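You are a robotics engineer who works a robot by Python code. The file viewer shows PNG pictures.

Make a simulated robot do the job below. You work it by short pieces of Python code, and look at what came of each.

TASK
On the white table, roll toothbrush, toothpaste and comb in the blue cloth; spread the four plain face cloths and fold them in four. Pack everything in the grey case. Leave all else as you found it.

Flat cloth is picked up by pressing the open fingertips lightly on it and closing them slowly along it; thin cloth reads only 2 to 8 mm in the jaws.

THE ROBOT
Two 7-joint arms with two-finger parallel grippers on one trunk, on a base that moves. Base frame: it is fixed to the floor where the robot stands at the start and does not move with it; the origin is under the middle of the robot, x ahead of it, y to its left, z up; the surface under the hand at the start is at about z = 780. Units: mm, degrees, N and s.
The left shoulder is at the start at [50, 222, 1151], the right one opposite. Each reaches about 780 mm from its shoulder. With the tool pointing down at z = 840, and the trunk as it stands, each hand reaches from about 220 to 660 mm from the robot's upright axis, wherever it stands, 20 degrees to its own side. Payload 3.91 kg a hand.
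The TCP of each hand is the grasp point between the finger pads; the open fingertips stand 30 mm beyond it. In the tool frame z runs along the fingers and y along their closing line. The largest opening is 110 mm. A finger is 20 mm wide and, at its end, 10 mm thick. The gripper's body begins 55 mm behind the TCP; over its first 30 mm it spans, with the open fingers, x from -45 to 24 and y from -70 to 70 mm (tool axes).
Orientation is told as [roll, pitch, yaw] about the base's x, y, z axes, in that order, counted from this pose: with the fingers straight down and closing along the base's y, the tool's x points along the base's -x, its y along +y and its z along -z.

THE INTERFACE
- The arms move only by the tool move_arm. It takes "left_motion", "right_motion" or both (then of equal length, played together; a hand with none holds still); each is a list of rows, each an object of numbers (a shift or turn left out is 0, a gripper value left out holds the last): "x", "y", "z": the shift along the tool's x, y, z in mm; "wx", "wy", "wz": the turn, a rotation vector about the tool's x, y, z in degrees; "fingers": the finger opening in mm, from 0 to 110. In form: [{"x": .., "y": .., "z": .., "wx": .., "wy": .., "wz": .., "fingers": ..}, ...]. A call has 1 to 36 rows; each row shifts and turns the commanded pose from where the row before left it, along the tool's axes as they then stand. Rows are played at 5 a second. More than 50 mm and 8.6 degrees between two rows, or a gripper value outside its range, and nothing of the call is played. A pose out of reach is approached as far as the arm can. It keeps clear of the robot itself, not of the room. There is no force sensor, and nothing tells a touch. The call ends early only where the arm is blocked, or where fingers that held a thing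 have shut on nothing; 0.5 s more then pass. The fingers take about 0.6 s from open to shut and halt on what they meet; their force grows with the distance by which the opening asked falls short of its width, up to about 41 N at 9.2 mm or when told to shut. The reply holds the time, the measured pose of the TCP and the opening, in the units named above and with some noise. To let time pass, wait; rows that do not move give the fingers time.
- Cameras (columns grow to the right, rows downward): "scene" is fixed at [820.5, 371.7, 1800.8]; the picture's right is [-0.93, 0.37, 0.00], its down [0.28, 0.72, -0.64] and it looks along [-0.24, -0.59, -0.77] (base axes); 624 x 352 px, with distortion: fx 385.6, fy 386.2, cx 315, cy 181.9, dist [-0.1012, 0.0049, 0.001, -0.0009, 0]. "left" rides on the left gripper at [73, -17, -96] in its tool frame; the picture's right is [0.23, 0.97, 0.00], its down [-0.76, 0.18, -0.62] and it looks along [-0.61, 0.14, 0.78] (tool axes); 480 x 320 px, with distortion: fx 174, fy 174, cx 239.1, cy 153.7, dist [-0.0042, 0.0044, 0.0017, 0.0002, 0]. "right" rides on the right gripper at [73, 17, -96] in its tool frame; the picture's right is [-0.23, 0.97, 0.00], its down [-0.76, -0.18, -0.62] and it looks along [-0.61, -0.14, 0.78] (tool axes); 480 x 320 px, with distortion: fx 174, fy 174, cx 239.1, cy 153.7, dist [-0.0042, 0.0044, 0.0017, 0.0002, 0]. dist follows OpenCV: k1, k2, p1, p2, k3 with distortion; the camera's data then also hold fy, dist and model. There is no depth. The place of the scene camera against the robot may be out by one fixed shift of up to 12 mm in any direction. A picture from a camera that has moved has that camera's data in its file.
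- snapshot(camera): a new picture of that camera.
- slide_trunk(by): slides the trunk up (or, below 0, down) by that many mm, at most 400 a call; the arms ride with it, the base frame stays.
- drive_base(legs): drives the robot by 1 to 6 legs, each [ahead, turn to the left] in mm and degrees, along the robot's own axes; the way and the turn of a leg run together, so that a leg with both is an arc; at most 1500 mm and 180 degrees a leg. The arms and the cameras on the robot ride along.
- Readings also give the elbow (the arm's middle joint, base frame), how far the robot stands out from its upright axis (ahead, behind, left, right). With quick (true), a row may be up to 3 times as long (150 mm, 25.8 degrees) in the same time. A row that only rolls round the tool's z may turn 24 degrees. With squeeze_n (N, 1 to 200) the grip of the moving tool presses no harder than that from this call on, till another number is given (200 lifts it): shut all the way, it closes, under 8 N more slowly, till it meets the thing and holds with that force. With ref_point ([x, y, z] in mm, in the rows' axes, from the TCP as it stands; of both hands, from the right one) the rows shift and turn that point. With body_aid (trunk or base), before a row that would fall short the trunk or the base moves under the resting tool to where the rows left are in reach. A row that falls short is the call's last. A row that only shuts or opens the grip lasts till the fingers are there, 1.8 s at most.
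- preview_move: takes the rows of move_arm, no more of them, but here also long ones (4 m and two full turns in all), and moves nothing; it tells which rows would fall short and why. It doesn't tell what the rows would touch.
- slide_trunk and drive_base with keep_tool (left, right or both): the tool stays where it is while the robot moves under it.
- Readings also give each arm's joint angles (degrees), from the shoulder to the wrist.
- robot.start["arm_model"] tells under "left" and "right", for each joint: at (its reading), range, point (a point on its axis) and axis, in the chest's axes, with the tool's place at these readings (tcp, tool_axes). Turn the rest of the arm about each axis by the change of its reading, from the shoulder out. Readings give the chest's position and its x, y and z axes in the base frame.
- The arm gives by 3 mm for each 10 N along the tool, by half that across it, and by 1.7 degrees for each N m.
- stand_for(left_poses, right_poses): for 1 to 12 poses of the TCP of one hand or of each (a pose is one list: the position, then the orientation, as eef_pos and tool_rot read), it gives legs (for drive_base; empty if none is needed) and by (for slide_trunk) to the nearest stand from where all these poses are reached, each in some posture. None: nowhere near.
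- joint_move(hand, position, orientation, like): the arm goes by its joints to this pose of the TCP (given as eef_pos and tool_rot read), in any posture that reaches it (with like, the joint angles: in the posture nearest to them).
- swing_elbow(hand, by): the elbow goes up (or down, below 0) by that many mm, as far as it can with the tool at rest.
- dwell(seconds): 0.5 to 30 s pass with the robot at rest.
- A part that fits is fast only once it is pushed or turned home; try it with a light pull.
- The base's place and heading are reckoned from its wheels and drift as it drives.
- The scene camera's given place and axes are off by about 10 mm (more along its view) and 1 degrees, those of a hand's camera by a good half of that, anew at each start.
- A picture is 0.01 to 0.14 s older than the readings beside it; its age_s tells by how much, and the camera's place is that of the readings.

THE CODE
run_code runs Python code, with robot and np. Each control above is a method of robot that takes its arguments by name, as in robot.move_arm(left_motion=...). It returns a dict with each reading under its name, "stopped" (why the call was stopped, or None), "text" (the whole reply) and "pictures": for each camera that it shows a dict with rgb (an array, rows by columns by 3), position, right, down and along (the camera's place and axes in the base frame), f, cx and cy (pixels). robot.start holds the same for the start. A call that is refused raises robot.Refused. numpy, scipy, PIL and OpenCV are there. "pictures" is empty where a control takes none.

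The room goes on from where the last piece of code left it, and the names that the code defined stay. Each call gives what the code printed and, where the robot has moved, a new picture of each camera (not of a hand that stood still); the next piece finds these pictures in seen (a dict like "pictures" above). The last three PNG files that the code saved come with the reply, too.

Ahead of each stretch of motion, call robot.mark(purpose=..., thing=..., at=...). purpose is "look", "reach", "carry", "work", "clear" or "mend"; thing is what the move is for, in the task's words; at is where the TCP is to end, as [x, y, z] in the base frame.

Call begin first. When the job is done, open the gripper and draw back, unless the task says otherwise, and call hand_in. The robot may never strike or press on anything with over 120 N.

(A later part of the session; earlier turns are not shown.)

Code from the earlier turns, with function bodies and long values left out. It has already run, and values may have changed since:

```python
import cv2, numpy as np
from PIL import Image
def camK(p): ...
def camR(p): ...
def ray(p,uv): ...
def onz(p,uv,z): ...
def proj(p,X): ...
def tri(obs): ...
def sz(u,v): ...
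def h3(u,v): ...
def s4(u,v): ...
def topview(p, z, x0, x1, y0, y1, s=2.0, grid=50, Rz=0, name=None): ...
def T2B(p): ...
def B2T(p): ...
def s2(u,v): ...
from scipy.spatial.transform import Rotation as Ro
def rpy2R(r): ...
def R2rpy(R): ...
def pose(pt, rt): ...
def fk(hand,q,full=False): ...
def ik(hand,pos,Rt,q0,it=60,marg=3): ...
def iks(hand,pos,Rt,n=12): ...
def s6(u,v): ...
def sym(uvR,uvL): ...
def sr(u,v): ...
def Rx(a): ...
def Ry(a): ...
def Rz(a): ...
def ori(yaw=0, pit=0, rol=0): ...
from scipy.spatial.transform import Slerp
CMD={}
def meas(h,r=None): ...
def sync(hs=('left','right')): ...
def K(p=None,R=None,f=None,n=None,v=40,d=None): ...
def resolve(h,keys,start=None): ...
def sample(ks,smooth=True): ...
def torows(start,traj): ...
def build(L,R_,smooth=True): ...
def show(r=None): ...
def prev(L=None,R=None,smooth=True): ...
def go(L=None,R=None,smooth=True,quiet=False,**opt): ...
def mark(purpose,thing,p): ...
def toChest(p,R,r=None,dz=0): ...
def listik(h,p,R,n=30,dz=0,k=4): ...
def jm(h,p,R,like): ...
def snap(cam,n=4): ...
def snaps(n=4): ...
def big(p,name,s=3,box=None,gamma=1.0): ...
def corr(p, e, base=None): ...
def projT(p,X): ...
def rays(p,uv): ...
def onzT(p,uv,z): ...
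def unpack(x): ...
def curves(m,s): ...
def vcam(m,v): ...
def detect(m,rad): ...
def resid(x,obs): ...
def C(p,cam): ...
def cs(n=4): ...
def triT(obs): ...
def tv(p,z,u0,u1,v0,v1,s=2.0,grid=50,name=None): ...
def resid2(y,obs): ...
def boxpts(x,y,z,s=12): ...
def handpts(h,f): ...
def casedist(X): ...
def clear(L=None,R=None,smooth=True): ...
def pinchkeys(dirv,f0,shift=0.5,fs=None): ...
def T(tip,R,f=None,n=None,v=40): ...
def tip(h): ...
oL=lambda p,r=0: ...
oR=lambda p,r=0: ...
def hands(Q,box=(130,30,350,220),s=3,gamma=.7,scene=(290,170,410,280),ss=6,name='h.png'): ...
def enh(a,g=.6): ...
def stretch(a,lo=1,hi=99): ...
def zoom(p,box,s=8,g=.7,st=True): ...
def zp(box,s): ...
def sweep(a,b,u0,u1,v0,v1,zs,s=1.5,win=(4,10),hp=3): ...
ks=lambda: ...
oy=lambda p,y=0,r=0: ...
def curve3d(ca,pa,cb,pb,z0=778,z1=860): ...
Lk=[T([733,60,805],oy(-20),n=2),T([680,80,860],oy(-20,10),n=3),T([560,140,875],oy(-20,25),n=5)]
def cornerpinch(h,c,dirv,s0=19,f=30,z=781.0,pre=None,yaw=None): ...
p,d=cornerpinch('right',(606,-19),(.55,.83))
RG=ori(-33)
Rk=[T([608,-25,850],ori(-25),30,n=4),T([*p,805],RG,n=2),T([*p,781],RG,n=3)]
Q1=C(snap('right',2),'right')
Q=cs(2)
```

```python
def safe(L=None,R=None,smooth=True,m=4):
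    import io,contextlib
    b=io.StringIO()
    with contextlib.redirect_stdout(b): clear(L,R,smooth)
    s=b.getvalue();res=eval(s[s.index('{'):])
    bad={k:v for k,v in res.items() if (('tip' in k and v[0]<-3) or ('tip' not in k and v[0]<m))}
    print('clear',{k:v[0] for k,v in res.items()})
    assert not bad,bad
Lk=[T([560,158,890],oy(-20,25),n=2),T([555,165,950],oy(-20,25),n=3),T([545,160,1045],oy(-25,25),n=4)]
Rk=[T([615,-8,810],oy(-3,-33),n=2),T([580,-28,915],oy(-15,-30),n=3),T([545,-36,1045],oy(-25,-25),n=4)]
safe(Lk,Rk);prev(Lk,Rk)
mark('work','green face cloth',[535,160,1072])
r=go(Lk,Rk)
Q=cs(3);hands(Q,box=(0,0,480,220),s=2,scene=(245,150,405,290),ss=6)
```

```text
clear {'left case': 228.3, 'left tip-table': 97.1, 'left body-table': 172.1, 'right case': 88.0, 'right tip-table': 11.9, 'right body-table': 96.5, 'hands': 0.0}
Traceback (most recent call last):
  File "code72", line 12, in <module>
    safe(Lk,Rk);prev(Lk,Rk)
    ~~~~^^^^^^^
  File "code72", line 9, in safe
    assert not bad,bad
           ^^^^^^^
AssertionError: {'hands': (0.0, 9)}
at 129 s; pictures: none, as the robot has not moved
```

```python
op=lambda p,y=0,r=0:Rx(r)@Ry(p)@ori(y)
Lk=[T([560,158,890],op(-20,15),n=2),T([555,165,950],op(-20,8),n=3),T([545,160,1045],op(-25,5),n=4)]
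Rk=[T([615,-8,810],op(-3,-25),n=2),T([580,-28,915],op(-15,-12),n=3),T([545,-36,1045],op(-25,-5),n=4)]
safe(Lk,Rk);prev(Lk,Rk)
mark('work','green face cloth',[535,160,1072])
r=go(Lk,Rk)
Q=cs(3);hands(Q,box=(0,0,480,220),s=2,scene=(245,150,405,290),ss=6)
```

```text
clear {'left case': 243.1, 'left tip-table': 96.5, 'left body-table': 169.9, 'right case': 84.1, 'right tip-table': 11.7, 'right body-table': 95.9, 'hands': 23.3}
rows 9 max step 42.2
every row is in reach
left [ 532.1  158.5 1072.5] err [-0.2 -1.5  0.3] [-0.1  0.3  0.1] gap 4.3 q [124.3, 40.5, -109.4, 119.6, 89.9, -75.1, 83.4]
right [ 532.6  -36.9 1073. ] err [ 0.3 -0.9  0.8] [-0.   0.1 -0.1] gap 0.0 q [114.9, 28.1, -98.3, 113.0, 86.6, -82.2, 89.8]
t 131.3 chest [  98.7   28.3 1151.2] stopped None
at 132 s; pictures: scene, right, left, h.png
```

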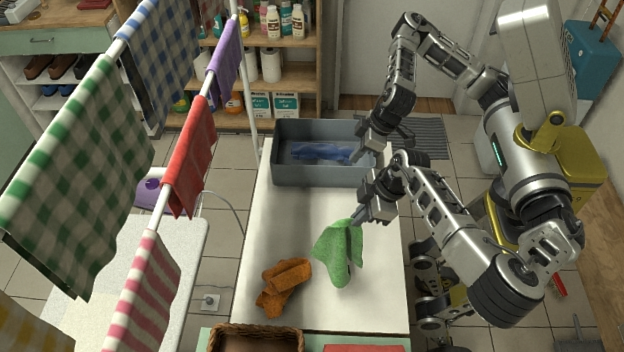

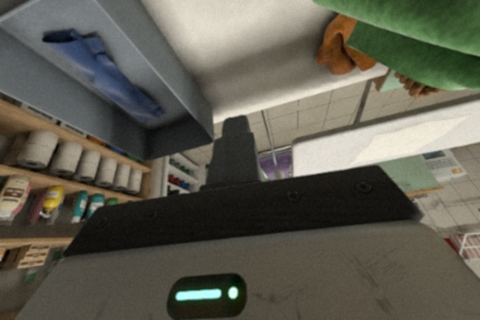

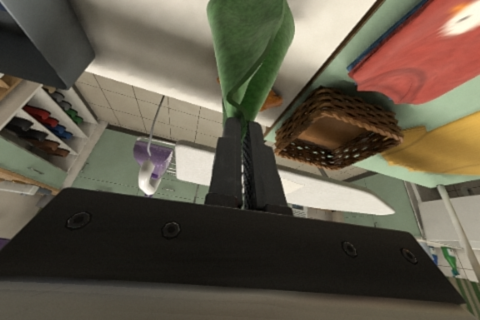

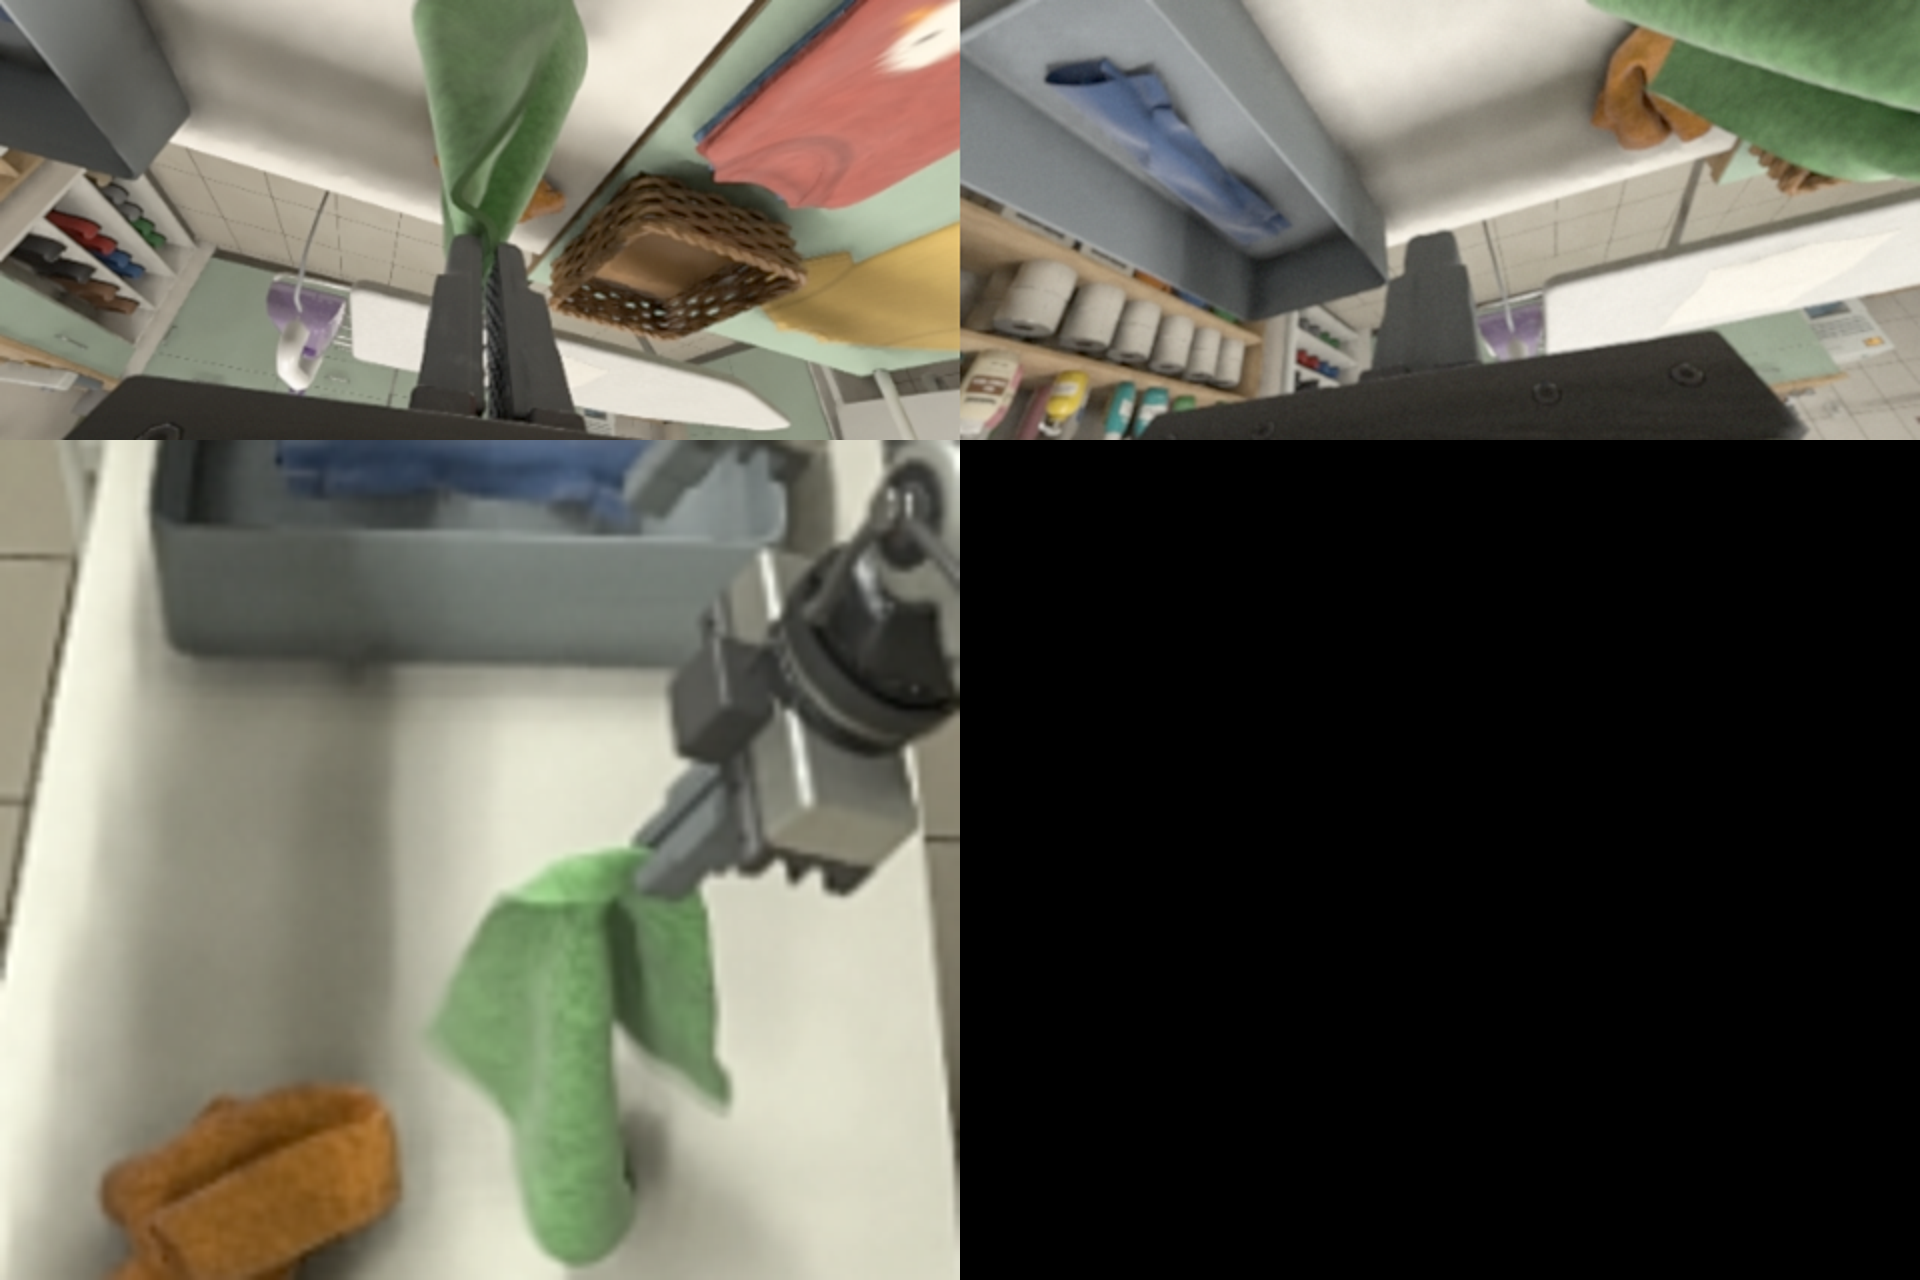

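```python
Q=cs(5)
big(Q['right'],'r.png',5,(280,0,480,130),gamma=.7);big(Q['scene'],'s.png',10,(295,200,395,300),gamma=.8);big(Q['left'],'l.png',6,(170,0,330,150),gamma=.7)
def raypts(c,uv,zs): return np.array([onzT(c,[uv],z)[0] for z in zs])
print('far wing',triT([(Q['right'],(345,45)),(Q['scene'],(315.3,248.3))]))
g=tip('left')
for uv in [(315.3,248.3),(365.8,261.3)]:
    X=raypts(Q['scene'],uv,np.arange(800,960,20));print(np.c_[X,np.linalg.norm(X-g,axis=1),projT(Q['right'],X),projT(Q['left'],X)].round(0))
```

```text
far wing (array([636.8, 134. , 879.8]), [3.0, 3.0])
[[637.  91. 800. 271. 303.  26. 207.  36.]
 [636. 102. 820. 249. 313.  29. 211.  45.]
 [636. 114. 840. 229. 324.  33. 215.  54.]
 [635. 125. 860. 209. 335.  37. 220.  63.]
 [634. 136. 880. 189. 348.  41. 224.  73.]
 [634. 148. 900. 171. 362.  46. 229.  84.]
 [633. 159. 920. 153. 378.  51. 234.  95.]
 [633. 170. 940. 137. 395.  56. 240. 106.]]
[[ 490.  128.  800.  253.  347. -145.  257.  -82.]
 [ 493.  139.  820.  232.  367. -145.  264.  -69.]
 [ 495.  149.  840.  211.  390. -146.  271.  -54.]
 [ 497.  160.  860.  191.  416. -147.  278.  -39.]
 [ 500.  171.  880.  171.  446. -148.  286.  -24.]
 [ 502.  181.  900.  153.  482. -151.  294.   -7.]
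 [ 505.  192.  920.  135.  525. -155.  303.   10.]
 [ 507.  202.  940.  119.  579. -163.  313.   29.]]
at 135 s; pictures: r.png, s.png, l.png
```

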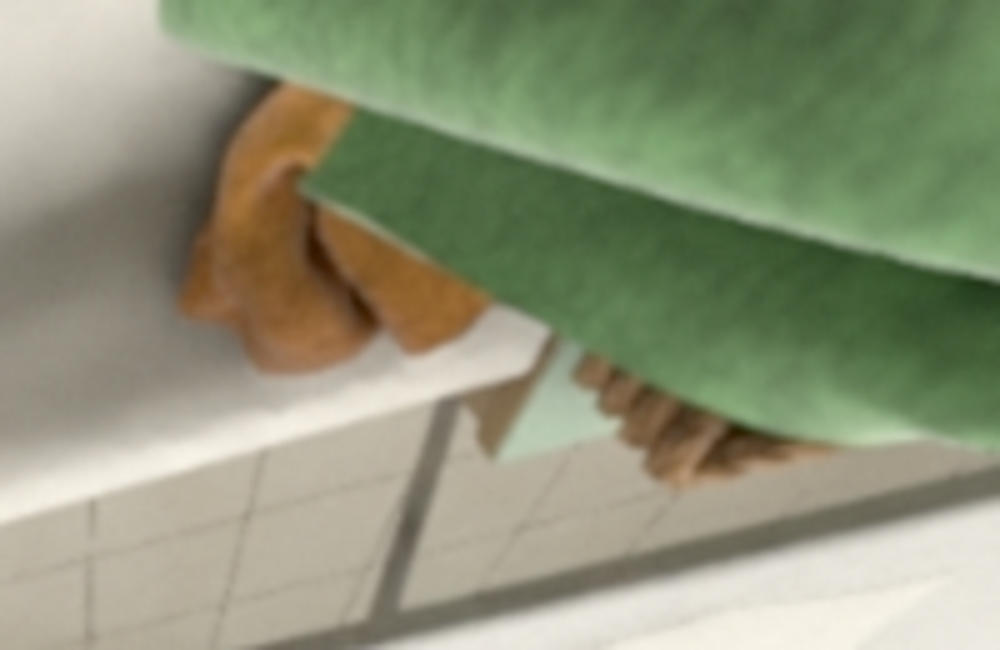

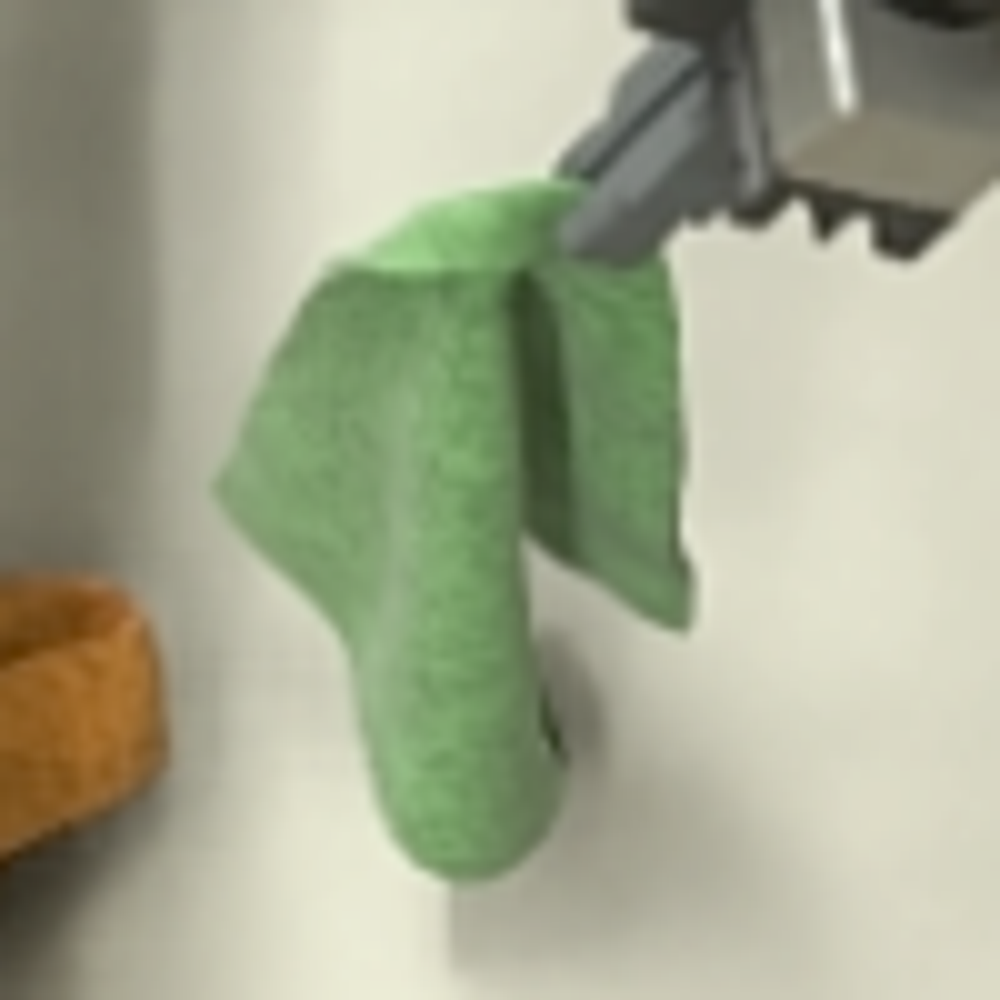

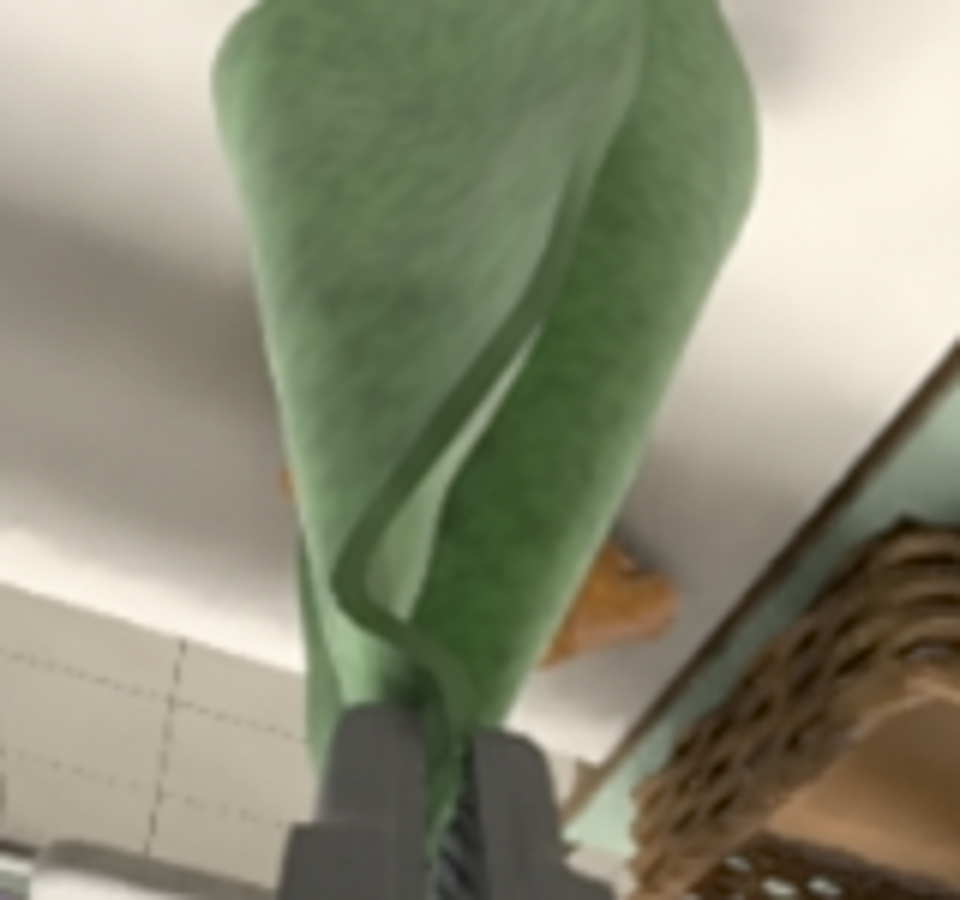

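```python
RA=Rx(55)@ori(90)
Lk=[T([545,165,1085],op(-28,-20),n=4),T([545,170,1105],op(-30,-63),n=7),K(n=3)]
Rk=[T([545,-40,1020],Rx(25)@Ry(-12)@ori(42),30,n=7),T([545,-15,975],RA,40,n=7)]
safe(Lk,Rk);prev(Lk,Rk)
mark('mend','green face cloth',[545,-40,992])
r=go(Lk,Rk)
Q=cs(3);big(Q['right'],'r.png',3,gamma=.7);big(Q['scene'],'s.png',8,(295,160,405,290),gamma=.8)
```

```text
clear {'left case': 343.2, 'left tip-table': 272.9, 'left body-table': 338.5, 'right case': 73.9, 'right tip-table': 186.8, 'right body-table': 182.6, 'hands': 91.3}
rows 14 max step 12.3
every row is in reach
left [ 530.   168.6 1131.2] err [ 0.  -1.4  0.2] [-0.   0.1  0.1] gap 4.7 q [130.4, 43.0, -105.3, 119.2, 92.8, -79.5, 12.4]
right [544.7 -40.5 993.1] err [-0.3 -0.9  0.9] [ 0.   0.2 -0.1] gap 40.0 q [75.5, 49.1, -79.9, 101.7, 121.9, -51.2, -53.5]
t 138.5 chest [  98.5   28.3 1149.6] stopped None
at 139 s; pictures: scene, right, left, r.png, s.png
```

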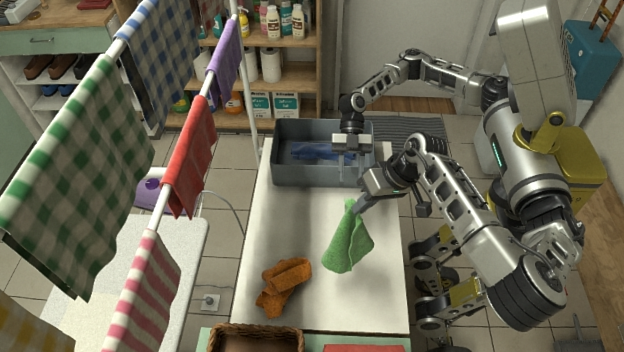

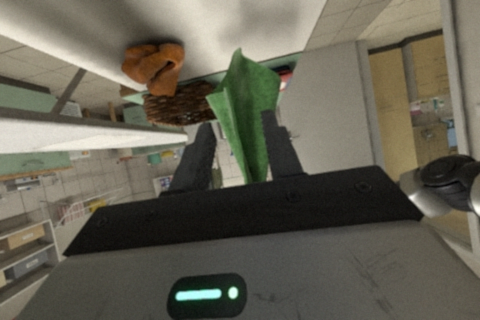

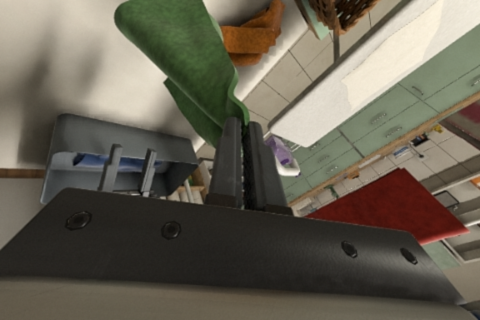

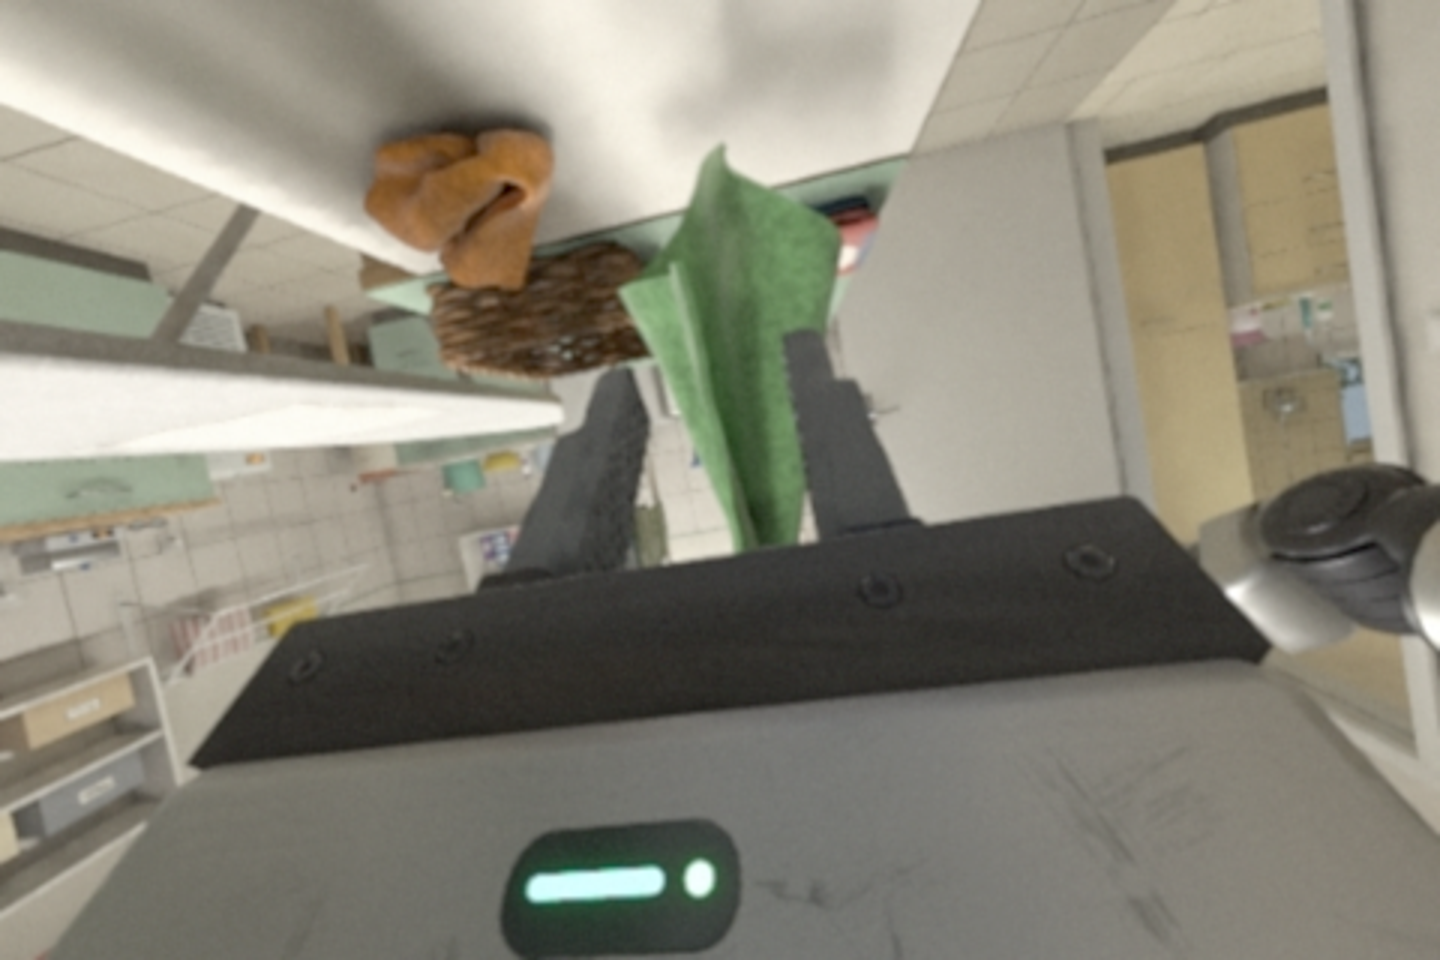

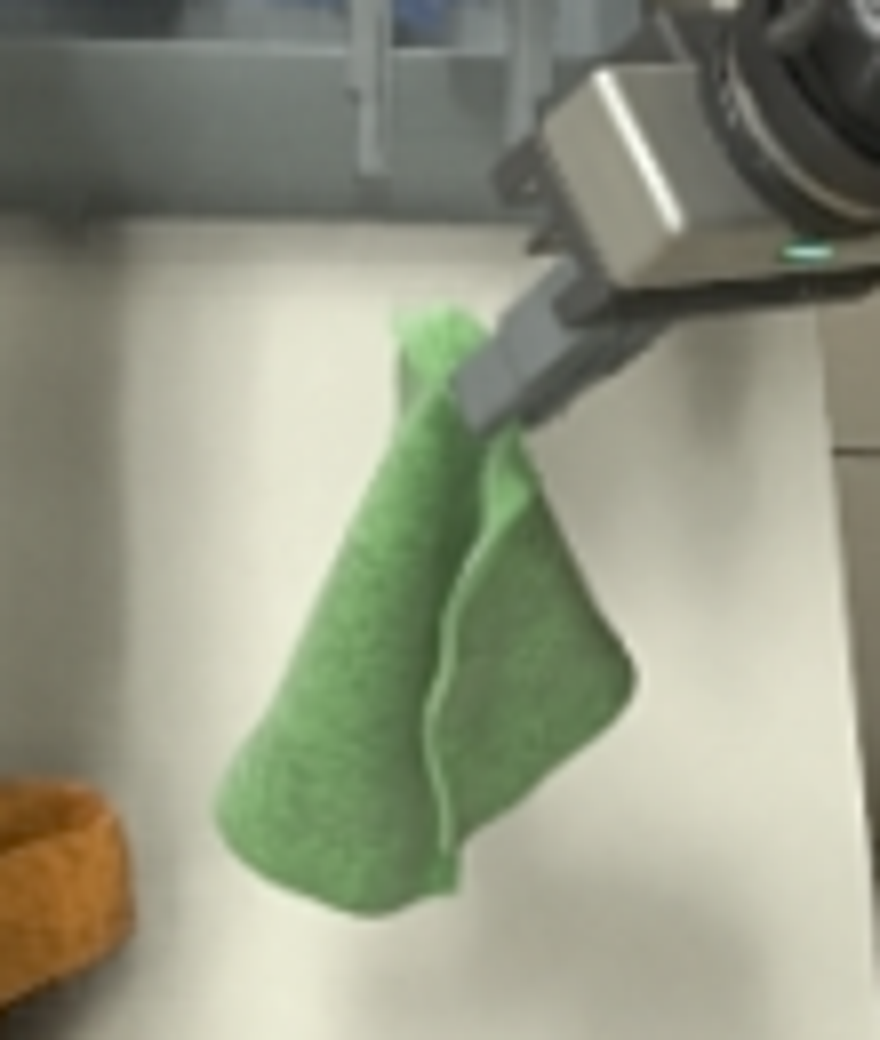

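```python
Q=cs(4);QR1=Q
Image.fromarray(np.hstack([zoom(Q['right'],(195,40,295,190),6,.8,False),zoom(Q['left'],(140,30,260,180),6,.7,False)])).save('h.png')
print(triT([(Q['right'],h3(676,264)),(Q['left'],(164,82))]))
```

```text
(array([562.5,  76.8, 909.8]), [0.9, 0.9])
at 141 s; pictures: h.png
```

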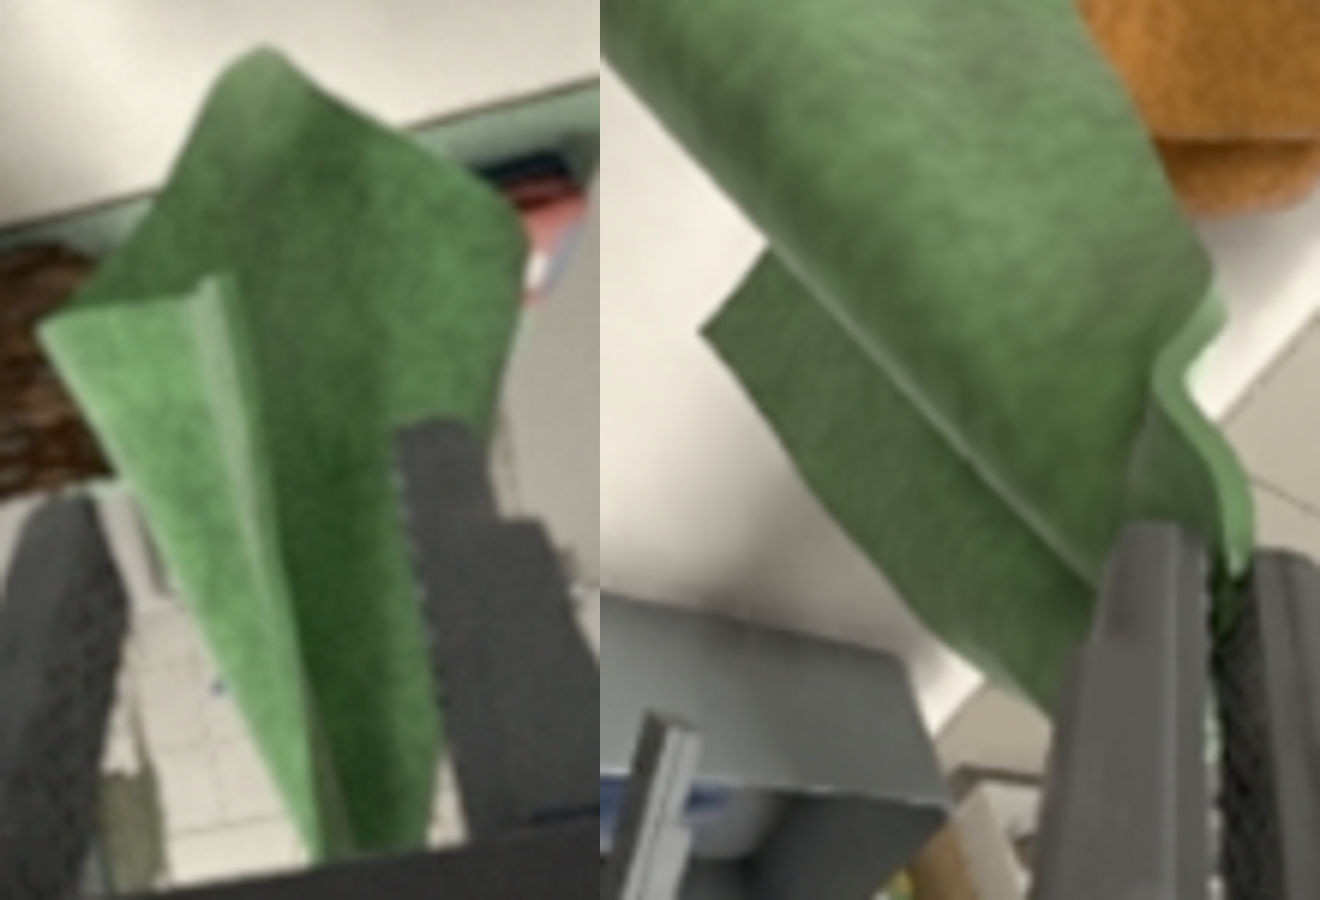

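```python
a=zp((195,40),6);b0=zp((140,30),6);b=lambda u,v:b0(u-600,v)
print(triT([(Q['right'],a(220,275)),(Q['left'],b(700,330))]))
top=[a(*p) for p in [(220,275),(228,350),(245,440),(262,520),(290,640),(320,760),(335,850)]]
low=[a(*p) for p in [(215,275),(200,292),(150,298),(90,305),(40,322)]]
print(curve3d(Q['left'],[b(*p) for p in [(750,395),(815,490),(930,630),(1000,680)]],Q['right'],top,880,1100).round(1))
print(curve3d(Q['left'],[b(*p) for p in [(735,288),(770,250)]],Q['right'],low,850,1000).round(1))
Q2=cs(2)
Image.fromarray(np.hstack([zoom(Q2['right'],(195,40,295,190),6,.8,False),zoom(Q2['left'],(140,30,260,180),6,.7,False)])).save('h.png')
```

```text
(array([552.9,  68.2, 911.9]), [0.5, 0.5])
[[ 555.7   76.5  947.     0. ]
 [ 555.7   89.3  995.5    0.1]
 [ 557.6  106.5 1052.     1.3]
 [ 566.1  110.7 1066.    10.6]]
[[556.7  81.5 907.5   0.1]
 [560.7  94.5 905.    0. ]]
at 141 s; pictures: h.png
```

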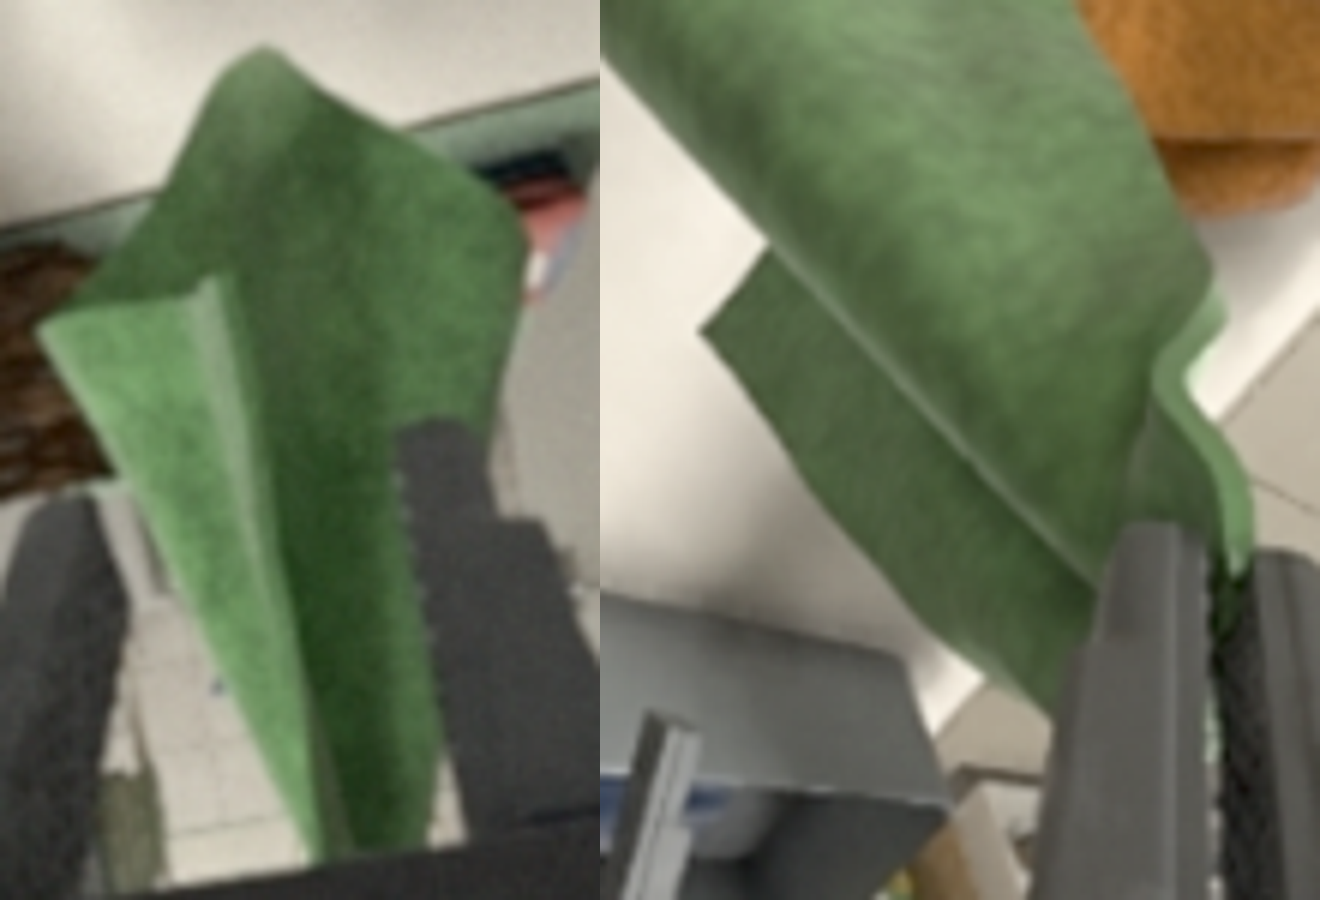

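```python
RA=Rz(-13)@Rx(67)@ori(90);ax=RA[:,2];g=np.array([559,90,919.])
Rk=[T(g-55*ax,RA,36,n=3),T(g,RA,n=3),K(f=14,n=2),K(f=0,n=1),K(n=1)]
safe(R=Rk)
mark('reach','green face cloth',g-30*ax)
r=go(R=Rk,squeeze_n=25)
Q=cs(2);hands(Q,box=(130,30,330,200),s=4,scene=(300,170,400,280),ss=6)
```

```text
clear {'right case': 30.9, 'right tip-table': 129.8, 'right body-table': 96.1, 'hands': 162.2}
left [ 530.   168.6 1131.2] err [ 0.  -1.4  0.2] [-0.   0.1  0.1] gap 4.7 q [130.4, 43.0, -105.3, 119.3, 92.7, -79.5, 12.5]
right [552.8  62.7 931.1] err [ 0.  -0.3  0.4] [-0.2  0.2 -0.2] gap 2.9 q [67.7, 36.6, -89.0, 101.1, 105.1, -18.3, -38.2]
t 144.8 chest [  98.5   28.3 1150.2] stopped None
at 145 s; pictures: scene, right, h.png
```

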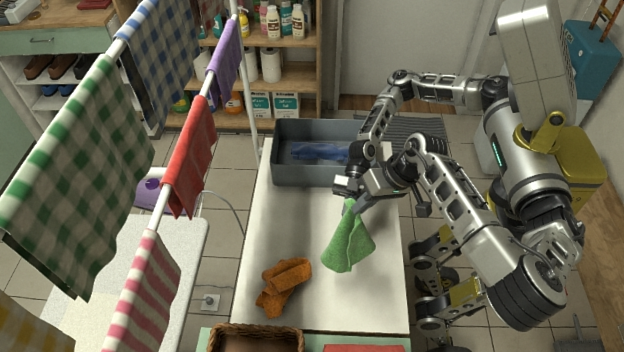

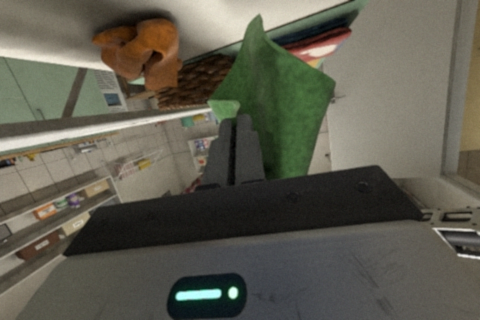

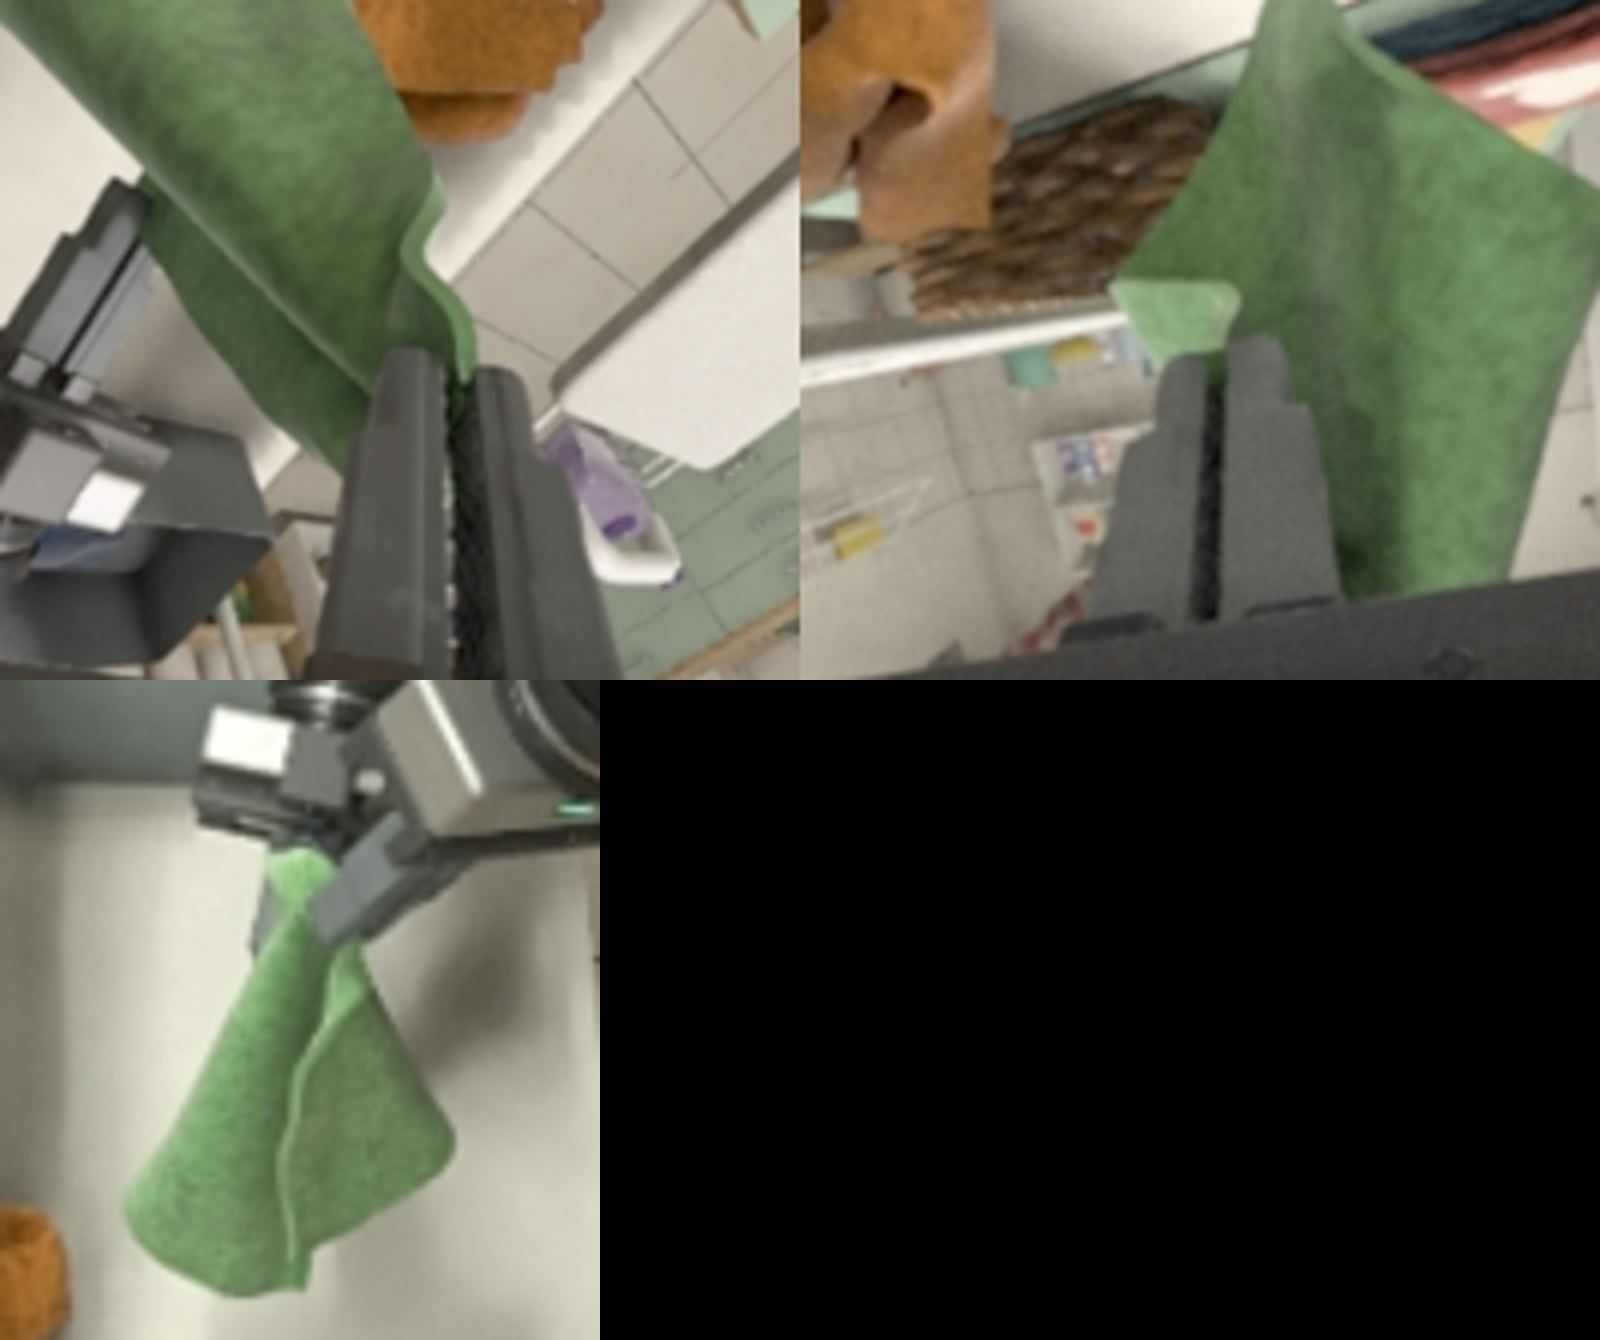

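```python
Lk=[T([580,150,1095],op(-25,-75),n=4),T([625,110,1050],op(-20,-92),n=6),K(n=2)]
Rk=[T([590,15,945],Rx(42)@Ry(-6)@ori(86),n=4),T([615,-65,995],Rx(18)@Ry(-14)@ori(90),n=3),T([625,-96,1050],op(-20,90),n=3),K(n=2)]
tr,n=build(Lk,Rk);print([round(np.linalg.norm((a[0]+a[1][:,2]*30)-(b[0]+b[1][:,2]*30))) for a,b in zip(tr['left'],tr['right'])])
safe(Lk,Rk);prev(Lk,Rk)
mark('work','green face cloth',[615,110,1078])
r=go(Lk,Rk)
Q=cs(3);hands(Q,box=(0,0,480,220),s=2,scene=(245,140,405,300),ss=6)
```

```text
[204, 204, 202, 202, 204, 206, 205, 201, 202, 206, 206, 206]
clear {'left case': 297.1, 'left tip-table': 265.7, 'left body-table': 330.2, 'right case': 56.0, 'right tip-table': 132.7, 'right body-table': 113.7, 'hands': 115.3}
rows 12 max step 33.9
every row is in reach
Traceback (most recent call last):
  File "code79", line 7, in <module>
    r=go(Lk,Rk)
  File "code11", line 61, in go
    r=robot.move_arm(**kw,**opt);ST['r']=r;LOG.append(r)
Refused: row 5 steps farther than a row can; nothing moved
at 145 s; pictures: scene
```

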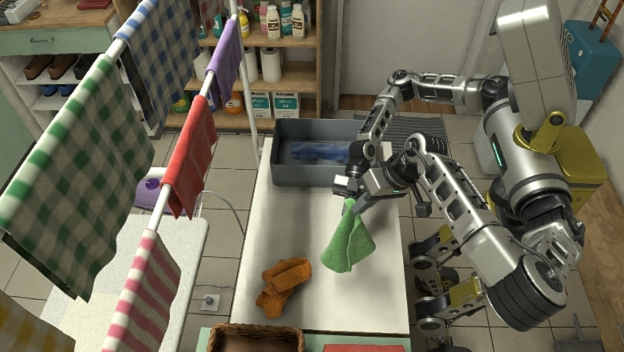

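```python
_build0=build
def build(L,R_,smooth=True):
    tr,n=_build0(L,R_,smooth)
    full={h:[tuple(CMD[h])]+list(tr[h]) for h in tr}
    cost=np.ones(n)
    for h in tr:
        for i in range(n):
            a,b=full[h][i],full[h][i+1]
            cost[i]=max(cost[i],np.linalg.norm(b[0]-a[0])/47,np.degrees(Ro.from_matrix(a[1].T@b[1]).magnitude())/8.3)
    if cost.max()<=1.02: return tr,n
    cc=np.r_[0,np.cumsum(cost)];m=int(np.ceil(cc[-1]-1e-6));s=np.interp(np.linspace(0,cc[-1],m+1)[1:],cc,np.arange(n+1));out={}
    for h in tr:
        Pp=np.array([k[0] for k in full[h]]);t=np.arange(n+1)
        ps=np.stack([np.interp(s,t,Pp[:,i]) for i in range(3)],1);Rs=Slerp(t,Ro.from_matrix([k[1] for k in full[h]]))(np.clip(s,0,n)).as_matrix()
        out[h]=list(zip(ps,Rs,np.interp(s,t,[k[2] for k in full[h]])))
    return out,m
safe(Lk,Rk)
r=go(Lk,Rk)
Q=cs(3);hands(Q,box=(0,0,480,220),s=2,scene=(245,140,405,300),ss=6)
```

```text
clear {'left case': 297.1, 'left tip-table': 265.7, 'left body-table': 330.2, 'right case': 56.5, 'right tip-table': 132.5, 'right body-table': 112.6, 'hands': 115.3}
left [ 614.7  108.3 1078.3] err [-0.  -1.7  0.1] [ 0.2 -0.  -0. ] gap 4.7 q [116.4, 24.9, -105.5, 91.5, 95.5, -77.5, -26.5]
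right [ 615.3  -96.5 1079.4] err [ 0.6 -0.5  1.2] [ 0.1 -0.  -0.4] gap 2.5 q [113.3, 31.7, -101.2, 93.8, 92.3, -80.3, -28.4]
t 147.6 chest [  98.5   28.2 1149.5] stopped None
at 148 s; pictures: scene, right, left, h.png
```

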